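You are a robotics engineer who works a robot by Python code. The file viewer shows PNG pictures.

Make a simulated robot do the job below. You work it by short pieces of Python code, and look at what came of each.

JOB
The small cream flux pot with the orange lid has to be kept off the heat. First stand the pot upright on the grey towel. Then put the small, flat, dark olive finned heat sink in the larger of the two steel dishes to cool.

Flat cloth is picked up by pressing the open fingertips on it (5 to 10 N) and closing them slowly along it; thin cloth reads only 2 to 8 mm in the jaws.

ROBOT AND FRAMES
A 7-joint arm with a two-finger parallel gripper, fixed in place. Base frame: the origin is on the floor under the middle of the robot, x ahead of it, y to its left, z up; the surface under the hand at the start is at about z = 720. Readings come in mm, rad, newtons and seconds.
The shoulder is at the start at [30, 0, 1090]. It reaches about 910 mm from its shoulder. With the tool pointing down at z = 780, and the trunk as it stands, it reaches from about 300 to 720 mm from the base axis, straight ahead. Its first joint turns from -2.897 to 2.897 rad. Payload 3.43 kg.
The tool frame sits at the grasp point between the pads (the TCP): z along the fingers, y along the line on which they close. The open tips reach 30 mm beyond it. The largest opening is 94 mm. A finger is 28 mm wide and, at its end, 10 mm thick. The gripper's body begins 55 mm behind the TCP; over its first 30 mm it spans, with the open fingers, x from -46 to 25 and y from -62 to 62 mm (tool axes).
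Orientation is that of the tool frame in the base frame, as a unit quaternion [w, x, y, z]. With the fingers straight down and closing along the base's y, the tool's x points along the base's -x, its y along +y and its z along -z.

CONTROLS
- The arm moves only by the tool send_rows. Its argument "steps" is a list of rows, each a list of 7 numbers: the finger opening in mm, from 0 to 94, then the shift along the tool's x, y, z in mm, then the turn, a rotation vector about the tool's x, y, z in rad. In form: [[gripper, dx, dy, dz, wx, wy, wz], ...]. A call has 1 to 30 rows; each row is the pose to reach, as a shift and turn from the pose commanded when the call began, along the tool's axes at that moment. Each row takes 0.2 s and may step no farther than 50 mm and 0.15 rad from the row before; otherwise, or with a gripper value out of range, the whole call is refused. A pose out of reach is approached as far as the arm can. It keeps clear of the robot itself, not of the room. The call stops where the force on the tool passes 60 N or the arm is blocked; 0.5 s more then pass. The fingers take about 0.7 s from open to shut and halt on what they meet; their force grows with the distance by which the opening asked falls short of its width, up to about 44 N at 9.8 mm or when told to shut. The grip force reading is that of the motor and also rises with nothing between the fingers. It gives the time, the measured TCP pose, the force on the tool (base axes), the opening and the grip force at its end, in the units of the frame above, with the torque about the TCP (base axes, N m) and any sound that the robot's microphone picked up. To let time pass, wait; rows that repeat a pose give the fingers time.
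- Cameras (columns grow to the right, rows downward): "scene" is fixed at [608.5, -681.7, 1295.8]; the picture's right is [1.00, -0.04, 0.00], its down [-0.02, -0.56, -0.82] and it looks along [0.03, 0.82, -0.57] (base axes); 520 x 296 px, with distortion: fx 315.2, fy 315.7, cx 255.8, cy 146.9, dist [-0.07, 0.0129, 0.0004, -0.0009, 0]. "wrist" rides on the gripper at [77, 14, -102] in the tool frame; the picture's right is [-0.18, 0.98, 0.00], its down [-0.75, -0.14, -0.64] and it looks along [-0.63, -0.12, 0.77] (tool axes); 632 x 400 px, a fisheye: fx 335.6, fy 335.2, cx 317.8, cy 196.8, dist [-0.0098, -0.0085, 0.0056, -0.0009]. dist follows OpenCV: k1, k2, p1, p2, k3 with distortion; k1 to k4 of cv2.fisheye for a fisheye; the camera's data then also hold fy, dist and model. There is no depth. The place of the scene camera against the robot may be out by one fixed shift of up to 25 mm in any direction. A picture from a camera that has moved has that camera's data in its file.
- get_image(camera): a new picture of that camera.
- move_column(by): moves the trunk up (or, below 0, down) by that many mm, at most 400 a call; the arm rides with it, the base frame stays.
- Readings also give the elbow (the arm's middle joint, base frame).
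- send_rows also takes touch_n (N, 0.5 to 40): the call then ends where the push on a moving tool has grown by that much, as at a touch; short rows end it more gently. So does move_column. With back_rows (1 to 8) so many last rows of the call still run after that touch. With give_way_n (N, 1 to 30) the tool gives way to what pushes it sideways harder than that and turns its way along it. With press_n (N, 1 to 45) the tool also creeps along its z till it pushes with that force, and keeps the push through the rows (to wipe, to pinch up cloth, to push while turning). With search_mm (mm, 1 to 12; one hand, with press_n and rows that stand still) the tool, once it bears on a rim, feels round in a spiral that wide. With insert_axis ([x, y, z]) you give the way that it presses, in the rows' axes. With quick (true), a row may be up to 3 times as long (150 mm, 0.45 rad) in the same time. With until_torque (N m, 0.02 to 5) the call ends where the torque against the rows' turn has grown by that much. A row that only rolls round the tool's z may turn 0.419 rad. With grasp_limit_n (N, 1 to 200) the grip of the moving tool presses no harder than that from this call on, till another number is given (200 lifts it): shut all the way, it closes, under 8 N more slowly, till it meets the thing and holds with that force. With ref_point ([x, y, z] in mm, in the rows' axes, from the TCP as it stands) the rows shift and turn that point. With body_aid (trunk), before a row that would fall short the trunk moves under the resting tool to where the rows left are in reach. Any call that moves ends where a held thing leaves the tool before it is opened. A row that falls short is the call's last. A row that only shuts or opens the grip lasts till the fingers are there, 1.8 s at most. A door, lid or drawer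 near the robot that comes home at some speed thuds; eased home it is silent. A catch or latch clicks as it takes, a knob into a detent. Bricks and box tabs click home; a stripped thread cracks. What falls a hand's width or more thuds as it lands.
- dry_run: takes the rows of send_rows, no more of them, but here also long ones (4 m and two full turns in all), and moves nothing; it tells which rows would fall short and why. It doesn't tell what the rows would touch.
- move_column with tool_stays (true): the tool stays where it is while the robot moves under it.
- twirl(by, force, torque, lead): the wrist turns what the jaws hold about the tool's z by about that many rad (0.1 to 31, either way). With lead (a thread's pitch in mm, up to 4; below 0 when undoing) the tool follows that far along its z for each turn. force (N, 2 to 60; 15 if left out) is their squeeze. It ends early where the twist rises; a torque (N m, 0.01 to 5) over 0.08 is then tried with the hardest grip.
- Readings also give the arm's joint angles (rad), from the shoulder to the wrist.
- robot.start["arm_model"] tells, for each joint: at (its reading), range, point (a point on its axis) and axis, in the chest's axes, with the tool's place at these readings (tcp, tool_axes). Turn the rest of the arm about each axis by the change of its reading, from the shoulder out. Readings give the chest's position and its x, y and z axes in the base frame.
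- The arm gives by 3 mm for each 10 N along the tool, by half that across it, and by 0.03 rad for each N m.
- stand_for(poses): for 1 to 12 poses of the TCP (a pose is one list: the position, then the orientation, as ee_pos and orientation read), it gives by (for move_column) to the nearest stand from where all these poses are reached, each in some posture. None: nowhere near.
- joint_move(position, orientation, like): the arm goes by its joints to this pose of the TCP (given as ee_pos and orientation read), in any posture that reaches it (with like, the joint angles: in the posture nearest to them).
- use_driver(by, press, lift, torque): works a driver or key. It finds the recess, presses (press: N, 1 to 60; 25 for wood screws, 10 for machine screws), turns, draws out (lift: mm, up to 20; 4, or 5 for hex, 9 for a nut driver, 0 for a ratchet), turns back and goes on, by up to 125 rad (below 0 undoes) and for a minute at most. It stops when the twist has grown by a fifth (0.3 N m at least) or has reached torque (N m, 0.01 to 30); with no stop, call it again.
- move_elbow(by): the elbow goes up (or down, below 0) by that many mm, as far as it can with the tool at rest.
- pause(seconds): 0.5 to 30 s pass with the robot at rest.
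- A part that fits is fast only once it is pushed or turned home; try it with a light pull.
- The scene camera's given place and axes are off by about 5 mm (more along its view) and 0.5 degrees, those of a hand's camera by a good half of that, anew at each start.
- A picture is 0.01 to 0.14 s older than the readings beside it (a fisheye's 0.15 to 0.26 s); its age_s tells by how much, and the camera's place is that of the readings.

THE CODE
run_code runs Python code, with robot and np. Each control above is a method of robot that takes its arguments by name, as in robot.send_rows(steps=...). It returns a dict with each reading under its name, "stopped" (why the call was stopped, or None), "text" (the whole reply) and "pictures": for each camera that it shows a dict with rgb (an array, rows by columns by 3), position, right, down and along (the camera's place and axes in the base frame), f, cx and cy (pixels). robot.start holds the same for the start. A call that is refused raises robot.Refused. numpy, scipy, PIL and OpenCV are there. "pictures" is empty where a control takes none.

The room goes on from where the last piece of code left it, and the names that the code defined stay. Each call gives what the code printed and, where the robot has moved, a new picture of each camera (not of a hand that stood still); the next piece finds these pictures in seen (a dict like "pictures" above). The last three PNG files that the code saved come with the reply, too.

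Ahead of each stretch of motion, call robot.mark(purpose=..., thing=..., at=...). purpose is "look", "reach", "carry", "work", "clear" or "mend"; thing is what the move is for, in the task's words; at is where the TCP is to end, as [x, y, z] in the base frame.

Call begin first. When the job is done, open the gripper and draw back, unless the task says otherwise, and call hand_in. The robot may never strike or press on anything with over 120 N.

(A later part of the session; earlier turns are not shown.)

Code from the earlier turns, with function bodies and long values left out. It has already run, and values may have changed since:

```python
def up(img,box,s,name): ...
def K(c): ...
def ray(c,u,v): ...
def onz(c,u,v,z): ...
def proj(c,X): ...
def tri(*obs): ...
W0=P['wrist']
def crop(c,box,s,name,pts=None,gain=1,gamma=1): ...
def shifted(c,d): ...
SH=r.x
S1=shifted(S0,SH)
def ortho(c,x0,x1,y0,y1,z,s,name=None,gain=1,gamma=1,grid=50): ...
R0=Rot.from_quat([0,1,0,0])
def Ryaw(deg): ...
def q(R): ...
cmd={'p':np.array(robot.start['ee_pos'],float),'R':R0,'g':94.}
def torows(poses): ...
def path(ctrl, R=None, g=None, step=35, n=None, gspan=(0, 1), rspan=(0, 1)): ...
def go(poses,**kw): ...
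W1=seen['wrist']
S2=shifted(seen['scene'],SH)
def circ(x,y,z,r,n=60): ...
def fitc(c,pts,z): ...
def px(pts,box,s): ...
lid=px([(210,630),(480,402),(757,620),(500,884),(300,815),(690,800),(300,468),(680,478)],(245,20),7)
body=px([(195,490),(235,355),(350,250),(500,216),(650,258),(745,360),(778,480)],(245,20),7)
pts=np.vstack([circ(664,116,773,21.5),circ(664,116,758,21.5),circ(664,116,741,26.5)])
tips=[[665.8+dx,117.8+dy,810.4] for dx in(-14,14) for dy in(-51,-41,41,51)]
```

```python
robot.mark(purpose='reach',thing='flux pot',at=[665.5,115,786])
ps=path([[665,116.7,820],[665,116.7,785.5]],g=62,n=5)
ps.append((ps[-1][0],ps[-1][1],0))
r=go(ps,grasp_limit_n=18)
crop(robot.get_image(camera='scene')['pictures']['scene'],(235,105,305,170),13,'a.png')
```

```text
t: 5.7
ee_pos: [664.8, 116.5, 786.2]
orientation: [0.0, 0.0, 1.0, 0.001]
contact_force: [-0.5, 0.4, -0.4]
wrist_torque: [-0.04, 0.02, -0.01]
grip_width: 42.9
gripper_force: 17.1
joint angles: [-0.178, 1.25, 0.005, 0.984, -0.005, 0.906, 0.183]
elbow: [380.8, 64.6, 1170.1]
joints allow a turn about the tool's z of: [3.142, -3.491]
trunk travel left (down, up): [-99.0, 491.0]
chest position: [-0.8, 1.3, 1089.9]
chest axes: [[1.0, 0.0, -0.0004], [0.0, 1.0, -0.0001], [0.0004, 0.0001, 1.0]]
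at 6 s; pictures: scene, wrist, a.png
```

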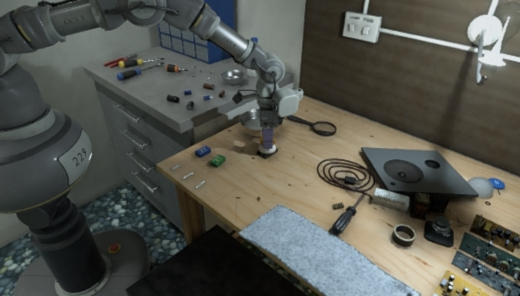

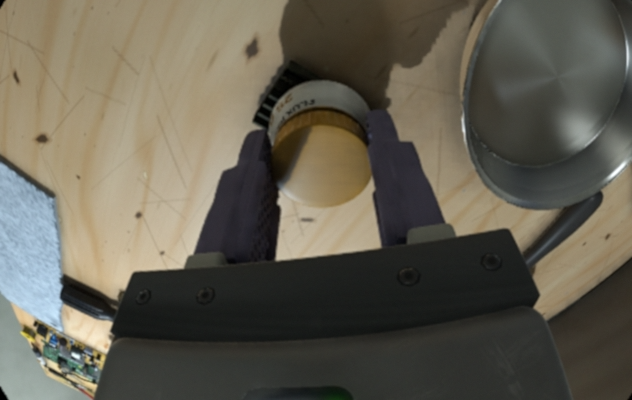

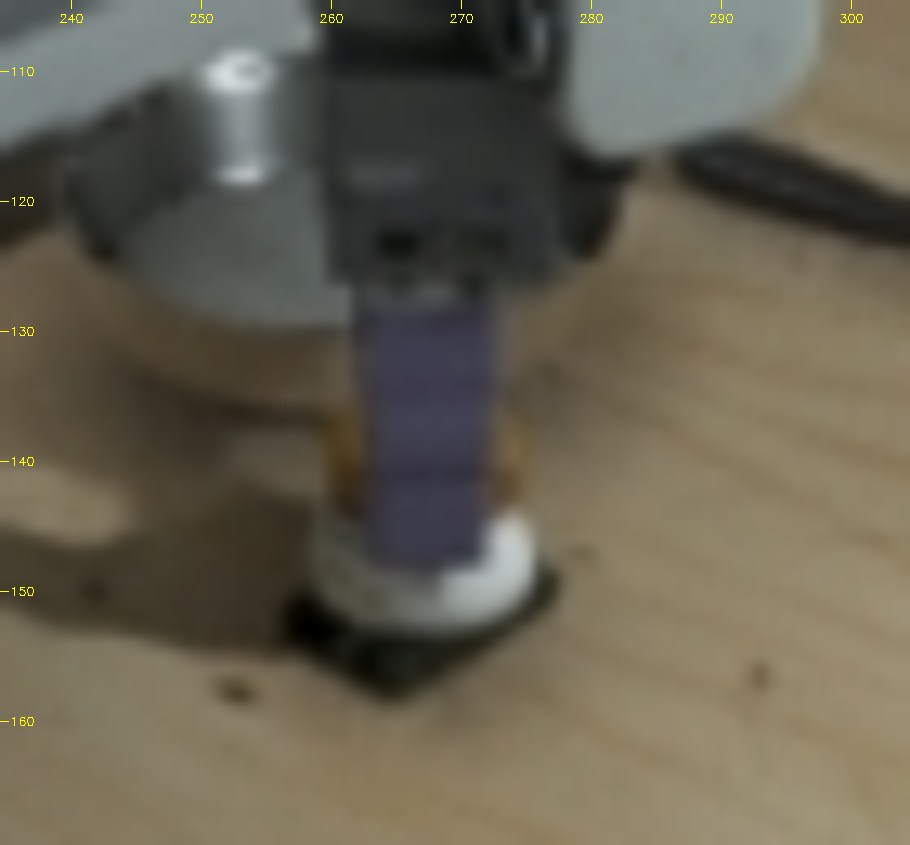

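```python
W2=seen['wrist']
robot.mark(purpose='carry',thing='flux pot',at=[682,-195,779])
ps=path([[665,116.7,890],[660,60,860],[675,-150,860],[682,-195,880],[682,-195,795]],step=42)
d=robot.dry_run(steps=torows(ps))['text'];print(len(ps),d)
if 'every row' in d: r=go(ps)
```

```text
13 every row is in reach
t: 8.8
ee_pos: [681.1, -196.3, 796.3]
orientation: [0.0, 0.0, 1.0, 0.001]
contact_force: [0.0, 0.7, -0.3]
wrist_torque: [0.0, 0.0, -0.02]
grip_width: 42.6
gripper_force: 16.6
joint angles: [0.298, 1.381, 0.017, 0.665, -0.017, 1.094, -0.286]
elbow: [379.6, -105.6, 1124.1]
joints allow a turn about the tool's z of: [3.491, -2.967]
trunk travel left (down, up): [-99.0, 491.0]
chest position: [-0.8, 1.1, 1089.9]
chest axes: [[1.0, 0.0, -0.0004], [0.0, 1.0, 0.0001], [0.0004, -0.0001, 1.0]]
at 9 s; pictures: scene, wrist
```

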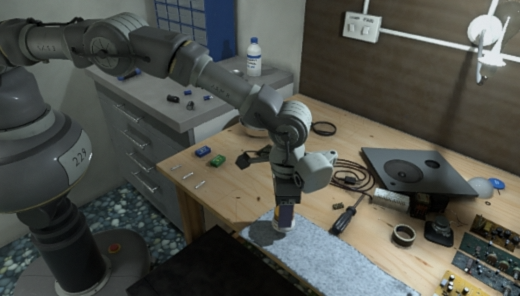

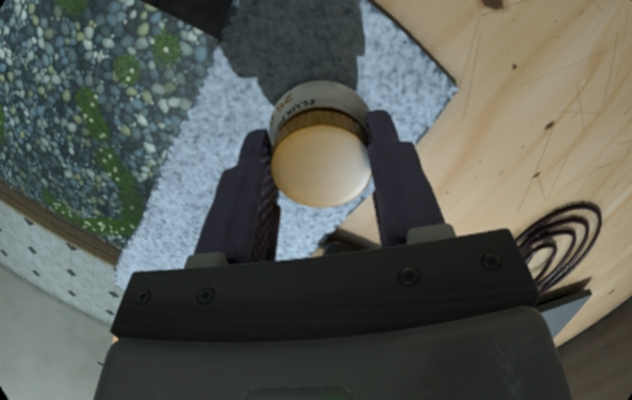

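```python
robot.mark(purpose='carry',thing='flux pot',at=[682,-195,778])
ps=[(np.array([682,-195,z]),R0,0) for z in (790,786,783,780.5,778.5,776.5,774.5,772.5,771)]
r=go(ps,touch_n=3)
crop(robot.get_image(camera='scene')['pictures']['scene'],(230,180,340,270),9,'a.png')
```

```text
t: 11.0
ee_pos: [682.3, -196.4, 777.6]
orientation: [0.0, 0.0, 1.0, 0.001]
contact_force: [0.0, -0.4, 0.9]
wrist_torque: [-0.02, -0.01, 0.0]
grip_width: 42.6
gripper_force: 17.2
joint angles: [0.298, 1.424, 0.017, 0.63, -0.019, 1.087, -0.286]
elbow: [377.5, -107.0, 1105.6]
joints allow a turn about the tool's z of: [3.491, -2.967]
trunk travel left (down, up): [-99.0, 491.0]
chest position: [-0.9, 1.1, 1089.9]
chest axes: [[1.0, 0.0, -0.0002], [0.0, 1.0, 0.0001], [0.0002, -0.0001, 1.0]]
stopped in row 9: the force on the tool changed by as much as was asked; the commanded pose now lies on the row's line, as far along as the tool got
at 11 s; pictures: scene, wrist, a.png
```

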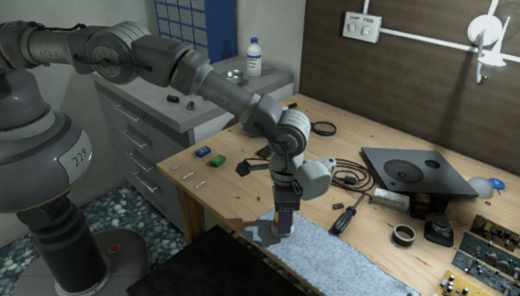

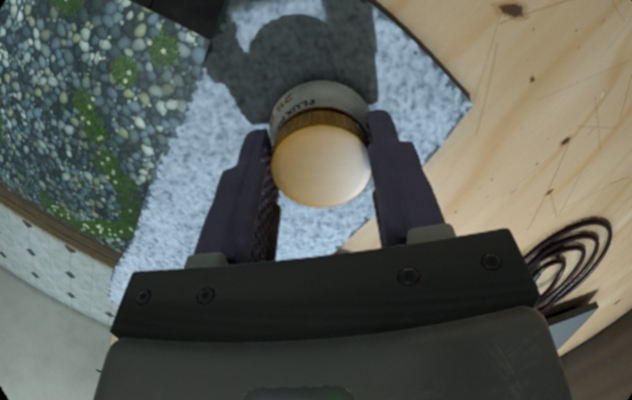

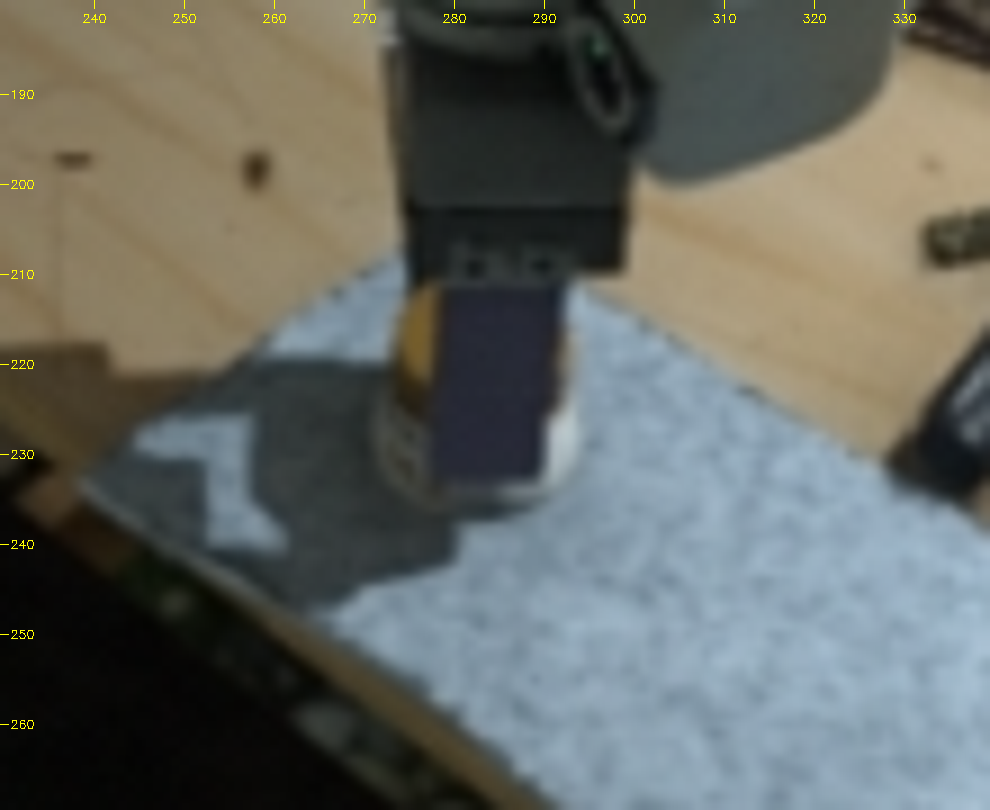

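```python
cmd['p']=np.array([682,-195.7,777.3])
robot.mark(purpose='clear',thing='flux pot',at=[681,-195,825])
p=cmd['p'].copy()
r=go([(p,R0,66),(p+[0,0,10],R0,66),(p+[0,0,28],R0,66),(p+[-1,1,48],R0,66)])
W3=r['pictures'].get('wrist')
assert r['stopped'] is None and r['grip_width']>60
robot.mark(purpose='reach',thing='heat sink',at=[666,115,800])
r=go(path([[678,-185,865],[660,0,865],[666,115,860],[666,115,800]],R=Ryaw(43),g=62,step=42,rspan=(.1,.9)))
```

```text
t: 12.8
ee_pos: [680.9, -195.1, 824.2]
orientation: [0.0, 0.0, 1.0, 0.001]
contact_force: [0.2, 0.8, 0.5]
wrist_torque: [-0.03, -0.04, 0.0]
grip_width: 65.8
gripper_force: 0.0
joint angles: [0.297, 1.314, 0.017, 0.717, -0.017, 1.11, -0.284]
elbow: [374.2, -104.2, 1146.2]
joints allow a turn about the tool's z of: [3.491, -2.967]
trunk travel left (down, up): [-99.0, 491.0]
chest position: [-0.8, 1.1, 1089.9]
chest axes: [[1.0, 0.0, -0.0004], [0.0, 1.0, 0.0001], [0.0004, -0.0001, 1.0]]
t: 15.8
ee_pos: [665.8, 114.1, 800.4]
orientation: [0.0, -0.368, 0.93, 0.001]
contact_force: [-0.5, 0.2, 0.8]
wrist_torque: [-0.01, 0.0, 0.0]
grip_width: 62.5
gripper_force: 0.0
joint angles: [-0.108, 1.227, 0.148, 0.997, -0.171, 0.929, -0.487]
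elbow: [386.4, 46.6, 1175.3]
joints allow a turn about the tool's z of: [4.014, -2.793]
trunk travel left (down, up): [-99.0, 491.0]
chest position: [-0.9, 1.3, 1089.9]
chest axes: [[1.0, 0.0, -0.0003], [0.0, 1.0, -0.0001], [0.0003, 0.0001, 1.0]]
at 16 s; pictures: scene, wrist
```

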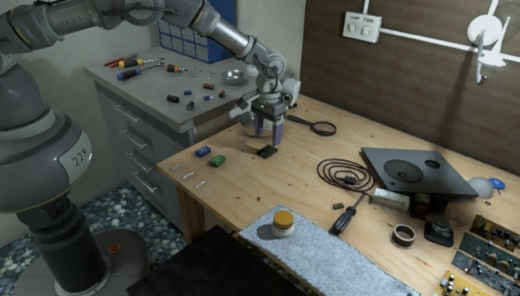

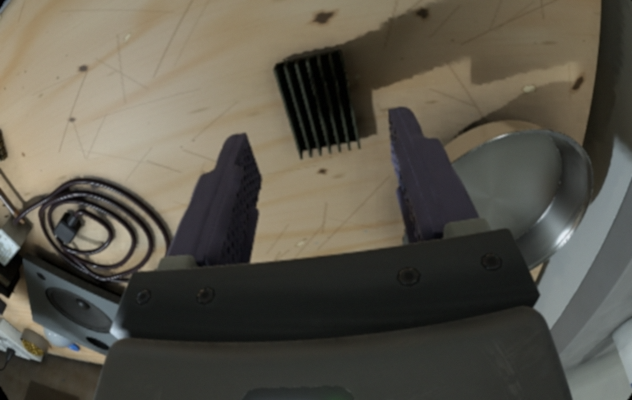

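```python
W4=seen['wrist']
crop(W4,(255,30,385,175),7,'a.png',gamma=.6)
ortho(W4,610,720,60,170,732,8,'b.png',gamma=.6,grid=10)
print('knot',tri((W1,263.5,28.5),(W2,252,46),(W4,323,17)))
print('dish floor',tri((W0,543,102),(W1,511,49),(W2,557,77)))
rim1=[(426,50),(432,100),(460,140),(510,158),(560,146),(595,108),(611,50),(604,8),(435,10)]
rim0=px([(555,500),(680,208),(840,128),(985,195),(1037,370),(905,618),(735,688),(600,625)],(420,40),6)
rimS=px([(130,350),(742,345),(430,197),(430,492),(565,483),(320,205)],(230,95),14)
for z in (750,755,760,765,770): print(z,fitc(W1,rim1,z),fitc(W0,rim0,z),fitc(S1,rimS,z))
# the other dish, on the cabinet, for a range of rim heights
for z in (780,830,880): print('small dish',z,onz(S1,233,75,z).round(0),np.linalg.norm(onz(S1,221.5,75,z)-onz(S1,244.5,75,z)).round(0))
```

```text
knot (array([621.2,  90.9, 721.9]), [1.0, 0.9, 0.6])
dish floor (array([653.8, 257.6, 729.5]), [0.8, 0.2, 0.9])
750 (array([657.2, 264.9]), np.float64(79.1), np.float64(1.07)) (array([657.3, 267.5]), np.float64(76.9), np.float64(0.62)) (array([654.2, 276.9]), np.float64(74.9), np.float64(0.76))
755 (array([655.4, 261.4]), np.float64(77.0), np.float64(1.04)) (array([654.4, 263.4]), np.float64(75.8), np.float64(0.61)) (array([653.7, 268. ]), np.float64(74.2), np.float64(0.75))
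760 (array([653.5, 258. ]), np.float64(75.0), np.float64(1.01)) (array([651.6, 259.2]), np.float64(74.8), np.float64(0.61)) (array([653.3, 259.1]), np.float64(73.5), np.float64(0.74))
765 (array([651.7, 254.5]), np.float64(72.9), np.float64(0.98)) (array([648.8, 255.1]), np.float64(73.8), np.float64(0.6)) (array([652.8, 250.2]), np.float64(72.8), np.float64(0.74))
770 (array([649.9, 251.1]), np.float64(70.9), np.float64(0.96)) (array([646., 251.]), np.float64(72.8), np.float64(0.59)) (array([652.3, 241.3]), np.float64(72.1), np.float64(0.73))
small dish 780 [553. 606. 780.] 98.0
small dish 830 [558. 479. 830.] 88.0
small dish 880 [562. 352. 880.] 79.0
at 16 s; pictures: a.png, b.png
```

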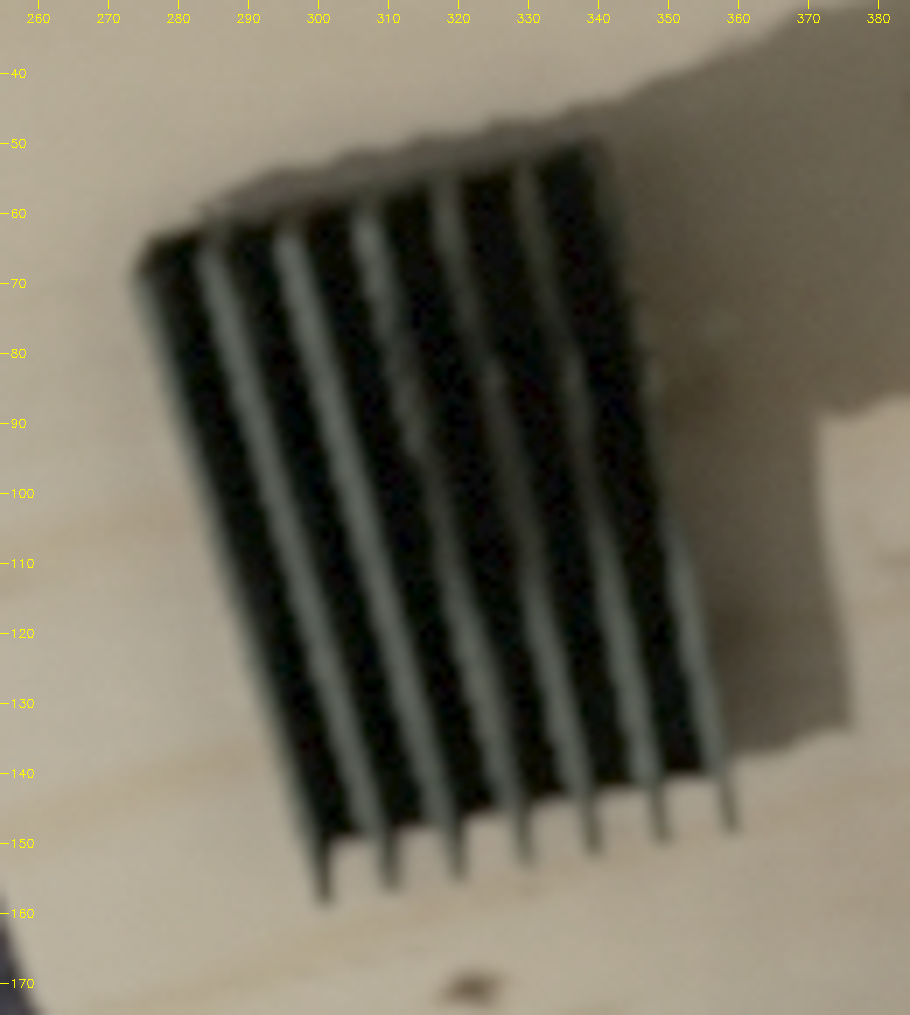

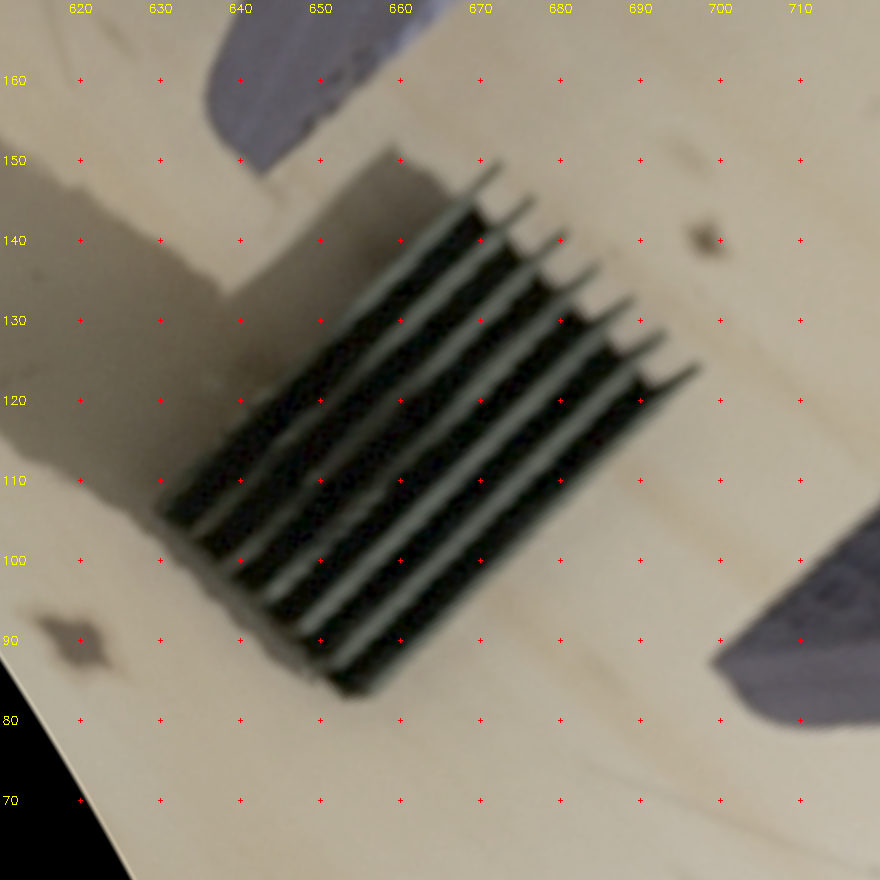

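```python
robot.mark(purpose='reach',thing='heat sink',at=[664.5,116,753])
ps=path([[664.5,116.6,780],[664.5,116.6,752.7]],R=Ryaw(44.5),g=54,n=5)
ps.append((ps[-1][0],ps[-1][1],0))
r=go(ps,grasp_limit_n=18)
```

```text
t: 20.1
ee_pos: [664.5, 117.3, 753.4]
orientation: [-0.001, -0.379, 0.925, 0.001]
contact_force: [-0.5, -0.1, 1.6]
wrist_torque: [-0.03, 0.0, 0.03]
grip_width: 0.1
gripper_force: 11.5
joint angles: [-0.117, 1.328, 0.147, 0.939, -0.183, 0.888, -0.508]
elbow: [391.4, 46.4, 1140.9]
joints allow a turn about the tool's z of: [4.014, -2.793]
trunk travel left (down, up): [-99.0, 491.0]
chest position: [-0.8, 1.3, 1089.9]
chest axes: [[1.0, 0.0, -0.0003], [0.0, 1.0, 0.0], [0.0003, 0.0, 1.0]]
at 20 s; pictures: scene, wrist
```

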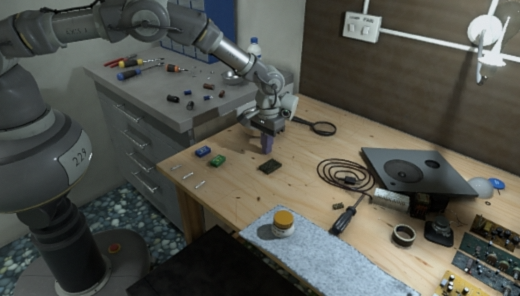

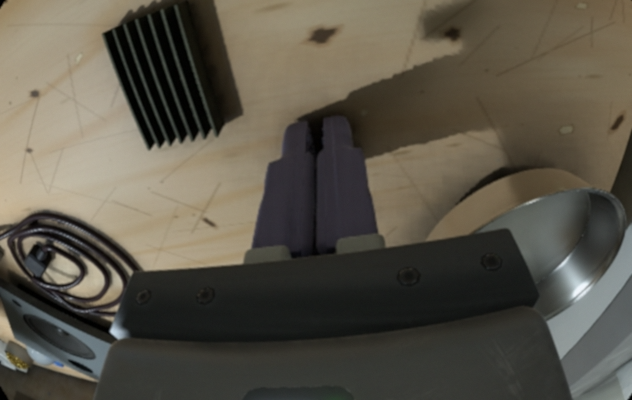

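```python
W5=seen['wrist'];S5=shifted(seen['scene'],SH)
print(r['stopped'],r.keys())
pe=np.array(r['ee_pos']);Re=Ryaw(44.5)
tips=[pe+Re.apply([dx,dy,dz]) for dx in (-14,14) for dy in (-10,0,10) for dz in (30,20,10,0)]
crop(W5,(250,90,390,210),8,'a.png',gamma=.55,pts=proj(W5,tips))
crop(S5,(240,115,300,180),15,'b.png',gamma=.7,pts=proj(S5,tips))
ortho(W5,600,730,0,150,732,7,'c.png',gamma=.6,grid=10)
print('knot',tri((W1,263.5,28.5),(W2,252,46),(W4,323,17),(W5,321.5,35.5)))
print('knot',tri((W4,423,13),(W5,452,34),(W0,469.5,60)))
print('knot',tri((W4,83,68),(W5,34.5,93),(W1,159.5,173.5),(W2,138.5,214.5)))
```

```text
None dict_keys(['stopped', 'text', 't', 'ee_pos', 'orientation', 'contact_force', 'wrist_torque', 'grip_width', 'gripper_force', 'joint angles', 'elbow', "joints allow a turn about the tool's z of", 'trunk travel left (down, up)', 'chest position', 'chest axes', 'pictures'])
knot (array([621. ,  91.1, 723. ]), [1.0, 0.9, 0.6, 0.3])
knot (array([587.6, 134.3, 718. ]), [0.4, 0.5, 0.1])
knot (array([717. , -33.1, 718.7]), [1.2, 0.8, 1.7, 1.1])
at 20 s; pictures: a.png, b.png, c.png
```

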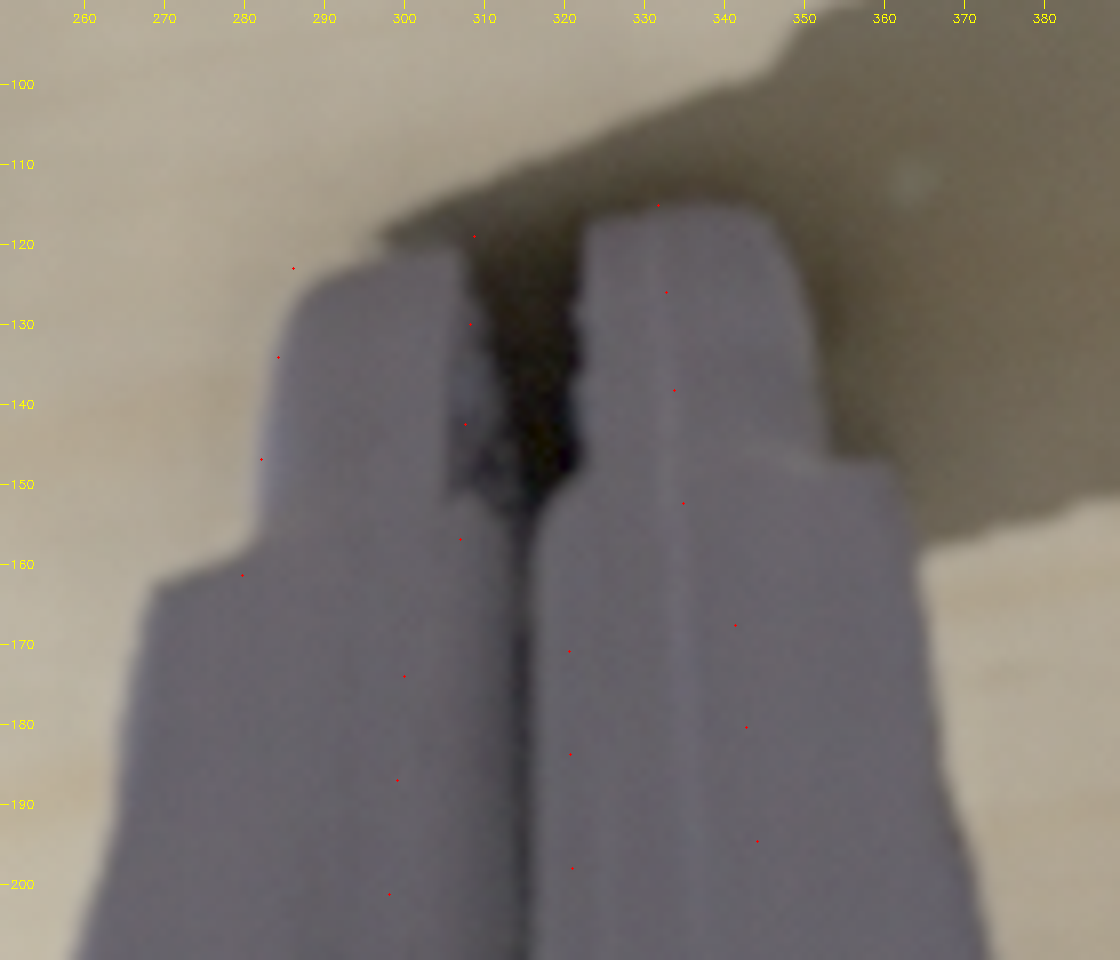

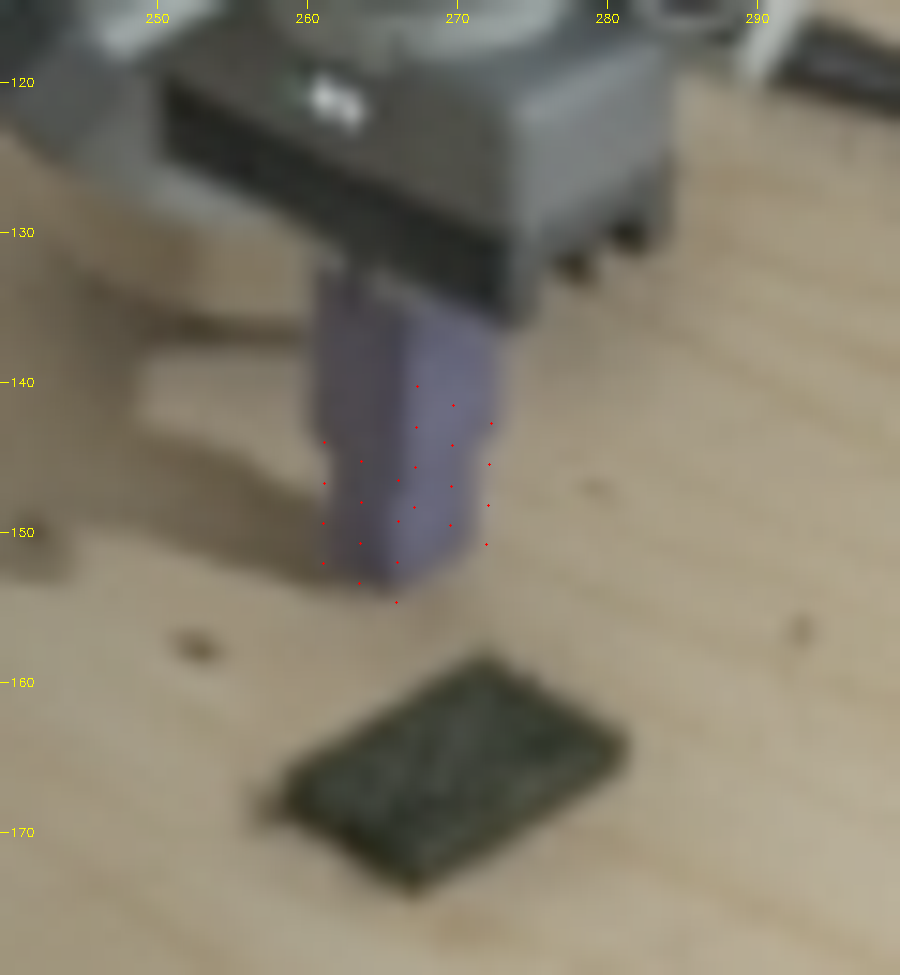

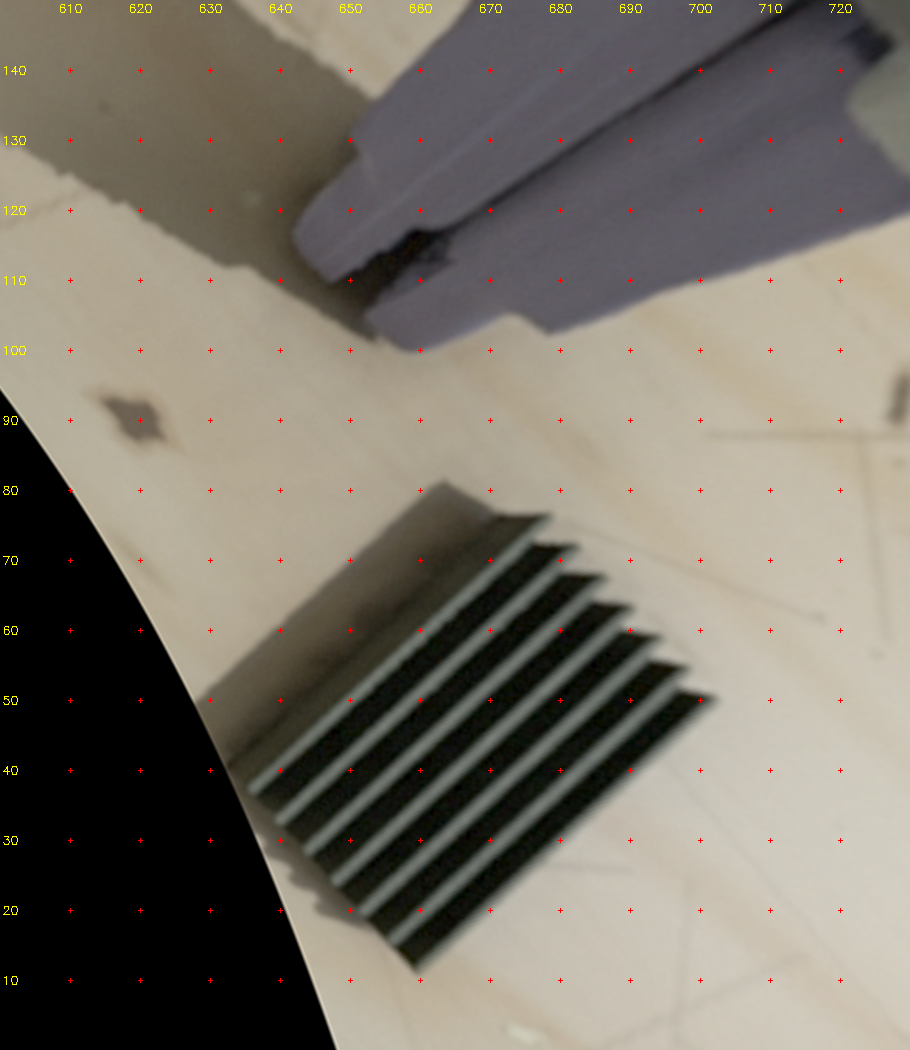

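```python
robot.mark(purpose='mend',thing='heat sink',at=[669.5,44,772])
r=go(path([[664.5,116.6,795],[669.5,44.3,810],[669.5,44.3,772]],R=Ryaw(42.5),g=62,n=7,gspan=(0.05,.6)))
W6=r['pictures'].get('wrist') or robot.get_image(camera='wrist')['pictures']['wrist']
ortho(W6,610,730,-10,100,731.5,8,'c.png',gamma=.6,grid=10)
```

```text
t: 22.0
ee_pos: [669.2, 43.3, 772.6]
orientation: [0.001, -0.362, 0.932, 0.001]
contact_force: [0.1, 0.8, -0.4]
wrist_torque: [0.0, -0.03, 0.02]
grip_width: 61.7
gripper_force: 0.1
joint angles: [0.002, 1.267, 0.147, 1.005, -0.178, 0.878, -0.585]
elbow: [388.3, 7.0, 1164.8]
joints allow a turn about the tool's z of: [4.014, -2.793]
trunk travel left (down, up): [-99.0, 491.0]
chest position: [-0.8, 1.2, 1089.9]
chest axes: [[1.0, 0.0, -0.0003], [0.0, 1.0, 0.0], [0.0003, 0.0, 1.0]]
at 22 s; pictures: scene, wrist, c.png
```

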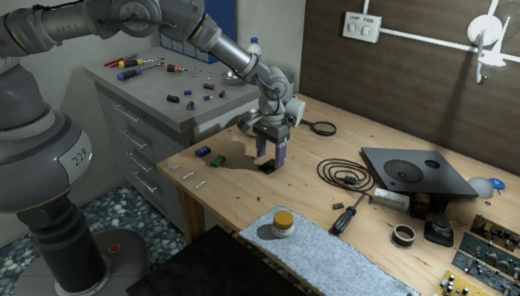

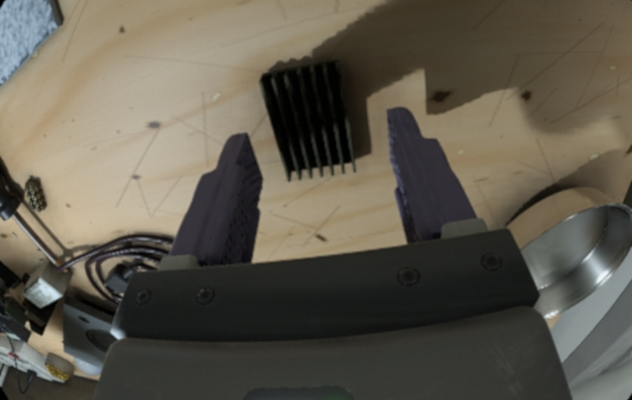

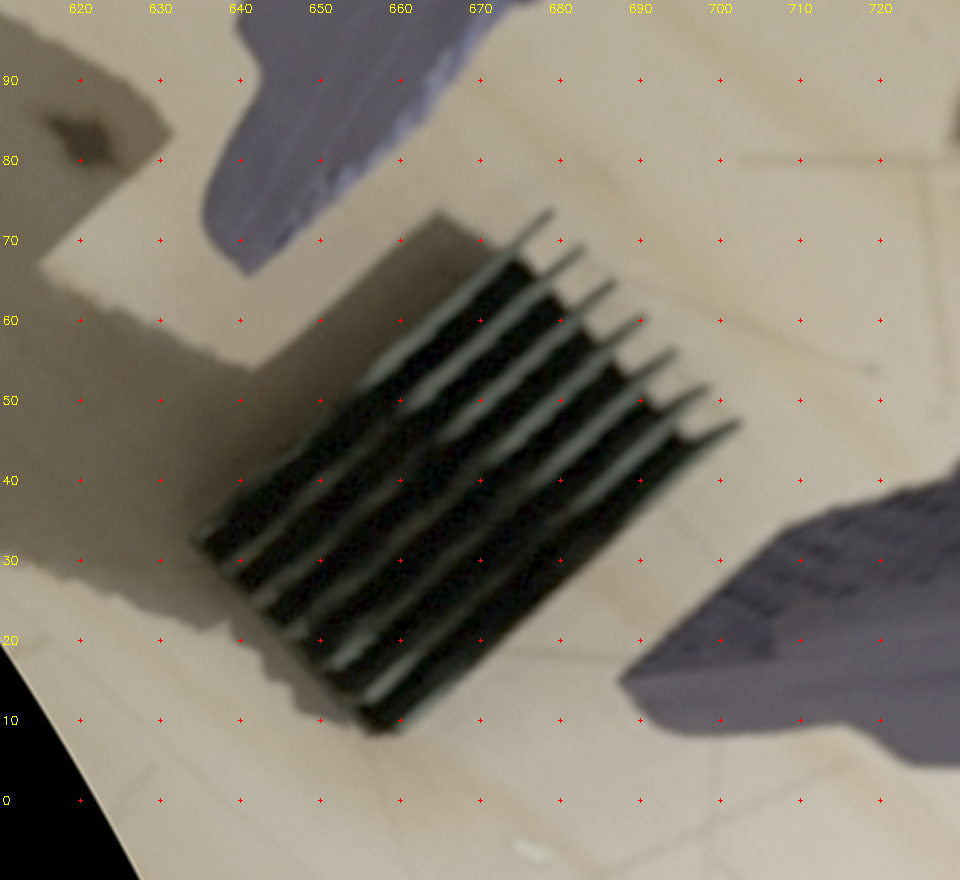

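```python
robot.mark(purpose='reach',thing='heat sink',at=[669,42,752.5])
r=go(path([[669.3,42.3,762],[669.3,42.3,752.2]],g=52,n=3))
W7=robot.get_image(camera='wrist')['pictures']['wrist']
crop(W7,(220,50,420,230),5,'a.png',gamma=.6)
```

```text
t: 23.3
ee_pos: [668.5, 40.9, 752.4]
orientation: [0.001, -0.363, 0.932, 0.001]
contact_force: [0.0, -0.6, 0.1]
wrist_torque: [-0.01, -0.01, 0.0]
grip_width: 53.4
gripper_force: 0.0
joint angles: [0.002, 1.311, 0.145, 0.977, -0.18, 0.864, -0.588]
elbow: [391.2, 6.5, 1150.6]
joints allow a turn about the tool's z of: [4.014, -2.793]
trunk travel left (down, up): [-99.0, 491.0]
chest position: [-0.8, 1.2, 1089.9]
chest axes: [[1.0, 0.0, -0.0003], [0.0, 1.0, 0.0], [0.0003, 0.0, 1.0]]
at 23 s; pictures: scene, wrist, a.png
```

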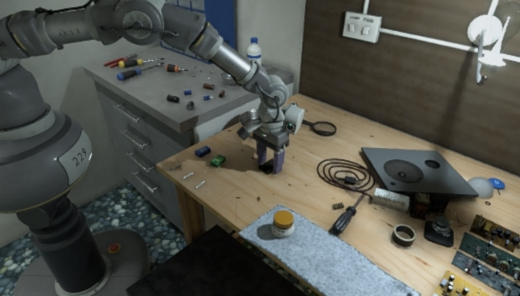

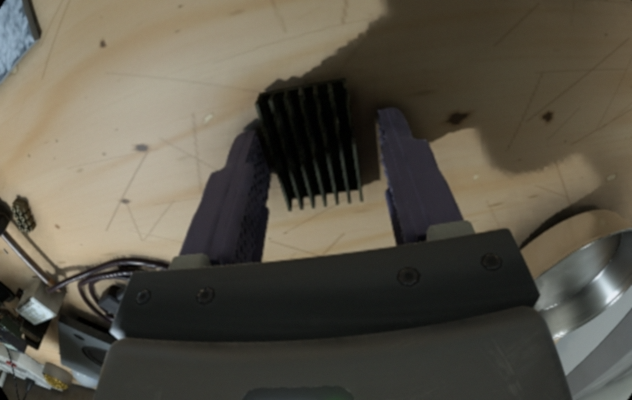

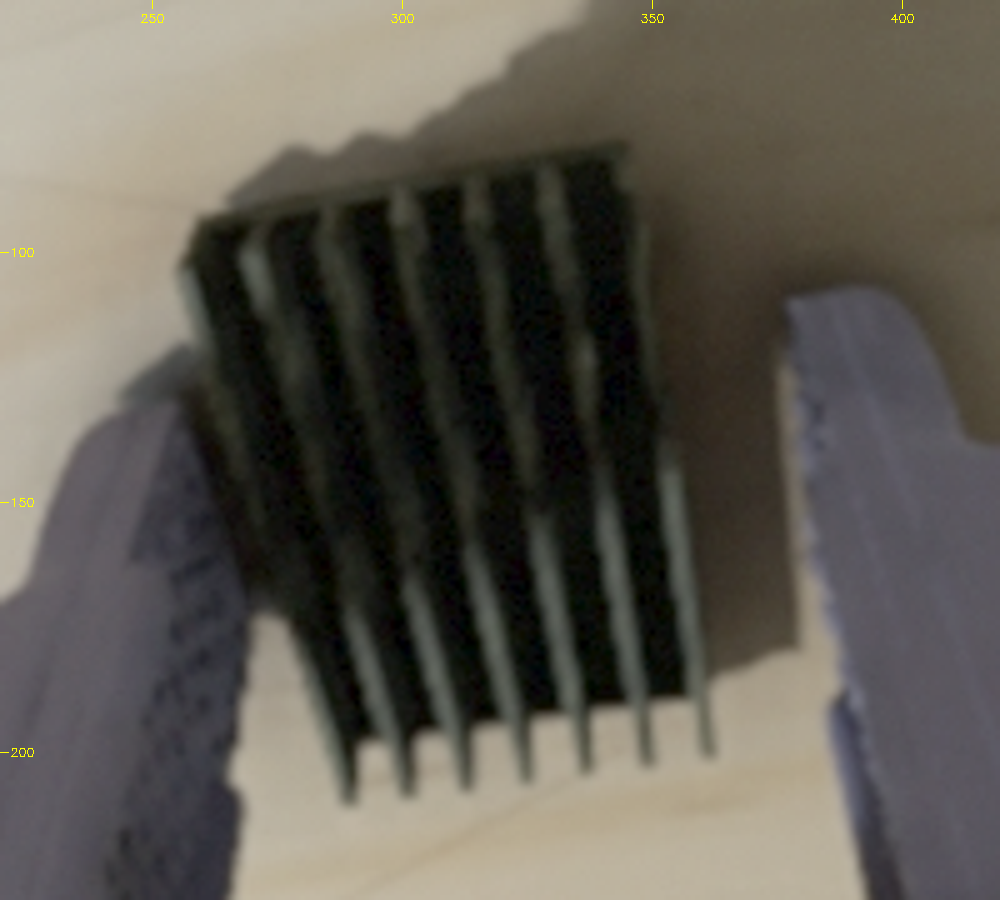

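```python
p=cmd['p'].copy()
r=go([(p,cmd['R'],0)],grasp_limit_n=12)
W8=robot.get_image(camera='wrist')['pictures']['wrist']
crop(W8,(220,50,420,230),5,'a.png',gamma=.6)
```

```text
t: 25.0
ee_pos: [668.7, 40.9, 752.3]
orientation: [0.0, -0.363, 0.932, 0.001]
contact_force: [0.0, -0.5, -0.3]
mean force: [-0.1, -0.04, 0.09]
wrist_torque: [-0.02, 0.02, -0.02]
grip_width: 37.7
gripper_force: 8.3
joint angles: [0.002, 1.312, 0.145, 0.974, -0.18, 0.867, -0.588]
elbow: [391.5, 4.6, 1145.7]
joints allow a turn about the tool's z of: [4.014, -2.793]
trunk travel left (down, up): [-99.0, 491.0]
chest position: [-0.8, 1.2, 1089.9]
chest axes: [[1.0, 0.0, -0.0004], [0.0, 1.0, 0.0], [0.0004, 0.0, 1.0]]
at 25 s; pictures: scene, wrist, a.png
```

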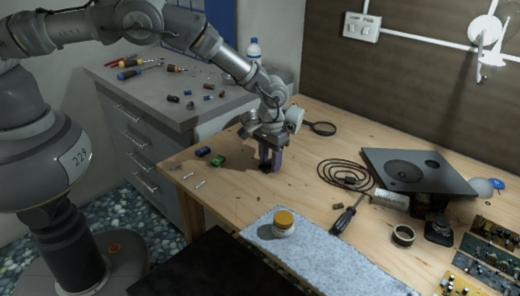

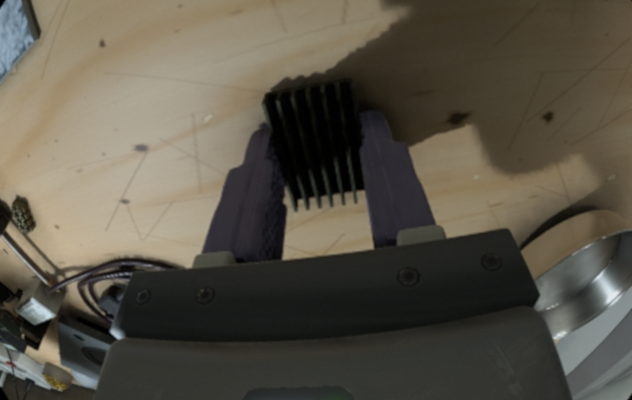

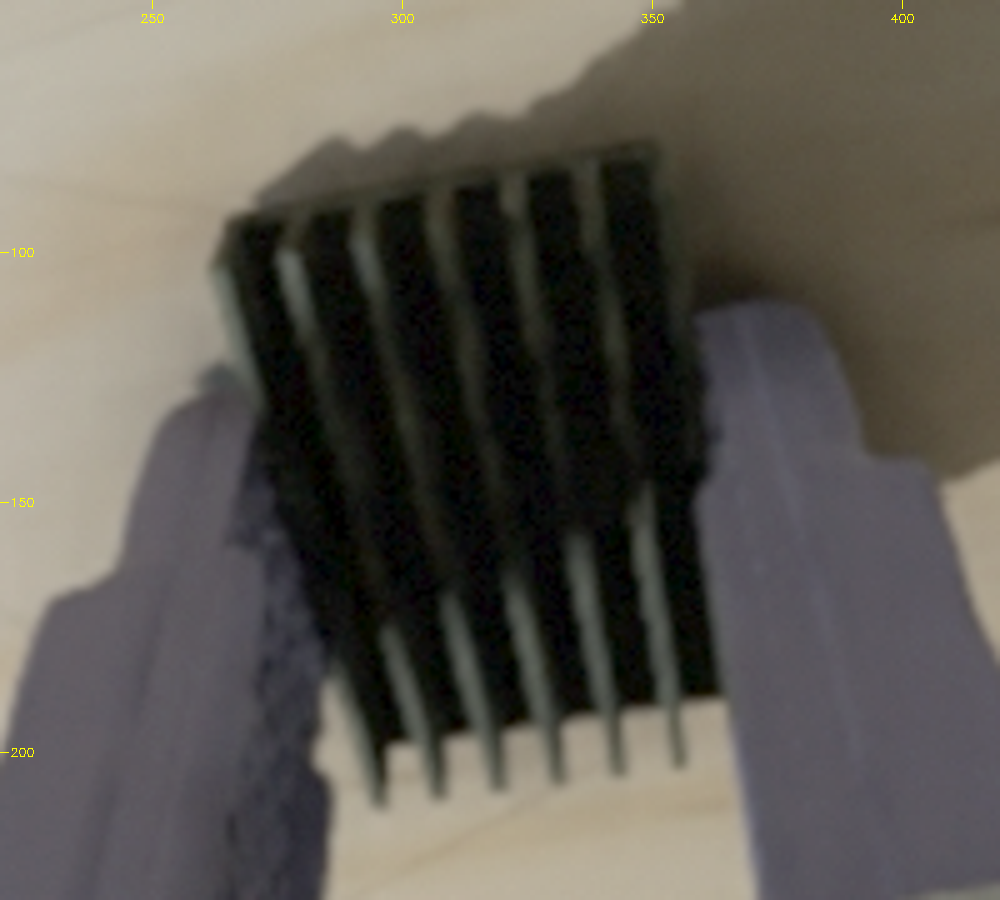

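```python
D=np.array([653.5,258])
for z in (780,800,820,840,860):
    a=onz(S1,180,122,z);b=onz(S1,292,73.5,z);u=(b-a)[:2]/np.linalg.norm((b-a)[:2]);n=np.array([-u[1],u[0]])
    print(z,a.round(),b.round(),'dist',round((a[:2]-D)@n),'wrist',[round((onz(W0,*p,z)[:2]-D)@n) for p in [(585,0),(610,40),(630,80)]])
ps=path([[669.3,42.3,860],[664,110,850],[653.5,258,870],[653.5,259,850],[653.5,259,775]],step=38)
for p,_,_ in ps: print(p.round(),round(np.linalg.norm(p[:2]-D)))
print(robot.dry_run(steps=torows(ps))['text'])
```

```text
780 [391. 211. 780.] [807. 614. 780.] dist 149 wrist [129, 134, 138]
800 [400. 176. 800.] [799. 563. 800.] dist 118 wrist [117, 122, 126]
820 [408. 141. 820.] [791. 512. 820.] dist 87 wrist [106, 110, 114]
840 [416. 106. 840.] [782. 461. 840.] dist 56 wrist [94, 98, 102]
860 [425.  71. 860.] [774. 410. 860.] dist 25 wrist [82, 86, 90]
[669.  43. 765.] 216
[669.  46. 785.] 213
[668.  57. 810.] 202
[666.  80. 831.] 178
[664. 113. 844.] 146
[661. 148. 851.] 110
[659. 185. 852.] 73
[656. 220. 848.] 39
[654. 247. 833.] 11
[654. 257. 808.] 1
[654. 259. 788.] 1
[654. 259. 775.] 1
every row is in reach
at 25 s; pictures: scene, wrist
```

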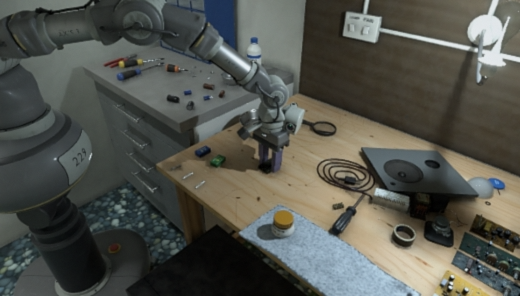

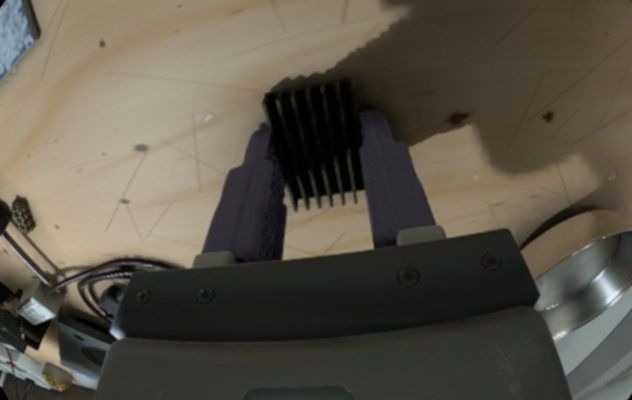

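```python
robot.mark(purpose='carry',thing='heat sink',at=[653.5,258,757])
r=go(ps)
```

```text
t: 28.0
ee_pos: [653.4, 258.2, 773.1]
orientation: [-0.001, -0.363, 0.932, 0.002]
contact_force: [-0.1, 0.2, 0.4]
wrist_torque: [-0.01, 0.05, 0.02]
grip_width: 37.7
gripper_force: 8.7
joint angles: [-0.346, 1.405, 0.141, 0.691, -0.157, 1.054, -0.295]
elbow: [372.0, 128.6, 1114.1]
joints allow a turn about the tool's z of: [3.491, -2.967]
trunk travel left (down, up): [-99.0, 491.0]
chest position: [-0.8, 1.4, 1089.9]
chest axes: [[1.0, 0.0, -0.0004], [0.0, 1.0, -0.0001], [0.0004, 0.0001, 1.0]]
at 28 s; pictures: scene, wrist
```

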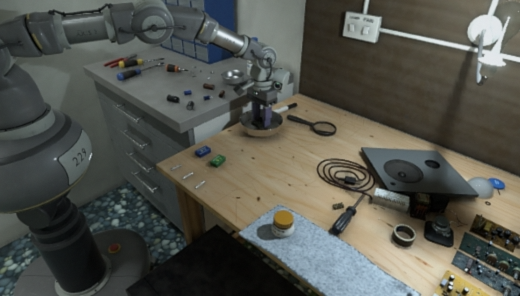

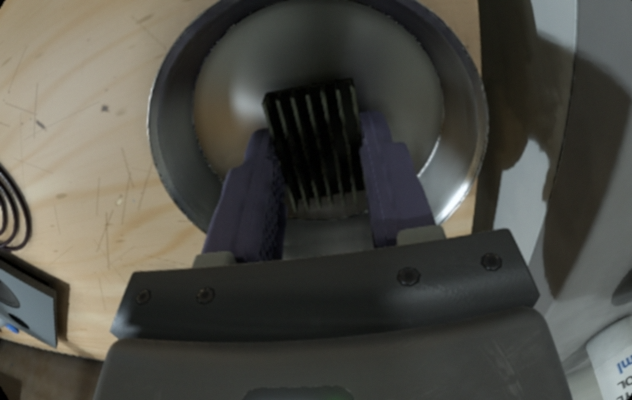

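```python
robot.mark(purpose='carry',thing='heat sink',at=[653.5,258,756])
ps=[(np.array([653.5,259,z]),cmd['R'],0) for z in (771,767,763.5,760.5,758,756,754,752,750,748.5)]
r=go(ps,touch_n=2.5)
```

```text
t: 29.5
ee_pos: [654.9, 258.5, 765.8]
orientation: [-0.001, -0.363, 0.932, 0.002]
contact_force: [0.7, -0.4, -0.5]
wrist_torque: [0.03, 0.01, -0.01]
grip_width: 37.7
gripper_force: 8.3
joint angles: [-0.347, 1.428, 0.141, 0.667, -0.157, 1.054, -0.297]
elbow: [372.3, 131.7, 1104.2]
joints allow a turn about the tool's z of: [3.491, -2.793]
trunk travel left (down, up): [-99.0, 491.0]
chest position: [-0.8, 1.3, 1089.9]
chest axes: [[1.0, 0.0, -0.0004], [0.0, 1.0, -0.0001], [0.0004, 0.0001, 1.0]]
stopped in row 5: the force on the tool changed by as much as was asked; the commanded pose now lies on the row's line, as far along as the tool got
at 29 s; pictures: scene, wrist
```

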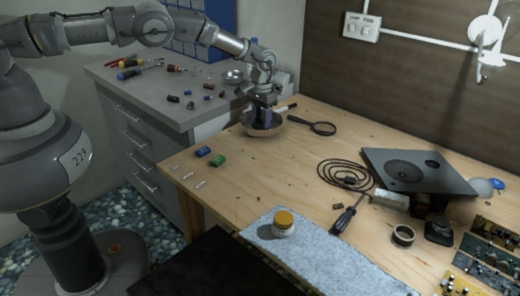

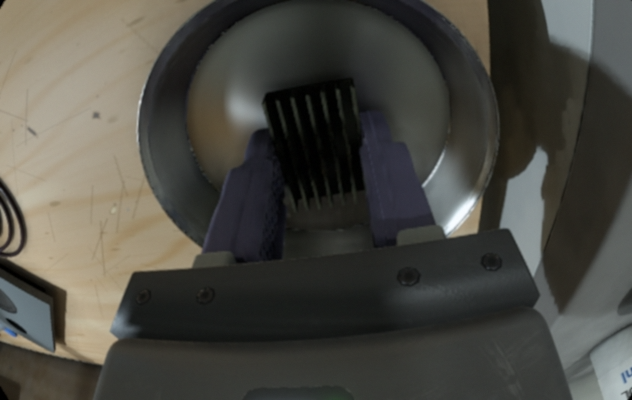

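```python
W9=robot.get_image(camera='wrist')['pictures']['wrist']
fl=[(186,110),(196,165),(215,190),(200,55),(240,18),(400,23),(435,62),(450,120),(440,163),(425,185)]
rm=[(139,130),(150,180),(180,230),(160,55),(200,12),(440,10),(480,62),(498,130),(485,190),(455,232)]
for z in (722,726,730,734): print('floor',z,fitc(W9,fl,z))
for z in (755,760,765): print('rim',z,fitc(W9,rm,z))
f1=[(577,45),(570,78),(550,106),(520,122),(490,124),(572,12)]
for z in (722,726,730,734): print('floor W1',z,fitc(W1,f1,z))
crop(W9,(120,0,520,270),3,'a.png',gamma=.6,pts=fl+rm)
crop(W1,(410,0,630,170),5,'b.png',gamma=.8,pts=f1)
```

```text
floor 722 (array([656.5, 260.7]), np.float64(67.8), np.float64(0.57))
floor 726 (array([654.6, 259.5]), np.float64(65.9), np.float64(0.55))
floor 730 (array([652.7, 258.3]), np.float64(64.0), np.float64(0.54))
floor 734 (array([650.7, 257.1]), np.float64(62.1), np.float64(0.52))
rim 755 (array([654.9, 260.7]), np.float64(77.8), np.float64(0.56))
rim 760 (array([651.9, 258.7]), np.float64(74.3), np.float64(0.54))
rim 765 (array([648.8, 256.8]), np.float64(70.8), np.float64(0.51))
floor W1 722 (array([657.2, 265.5]), np.float64(63.9), np.float64(0.34))
floor W1 726 (array([656. , 263.1]), np.float64(62.8), np.float64(0.34))
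floor W1 730 (array([654.7, 260.6]), np.float64(61.6), np.float64(0.33))
floor W1 734 (array([653.4, 258.2]), np.float64(60.4), np.float64(0.32))
at 29 s; pictures: a.png, b.png
```

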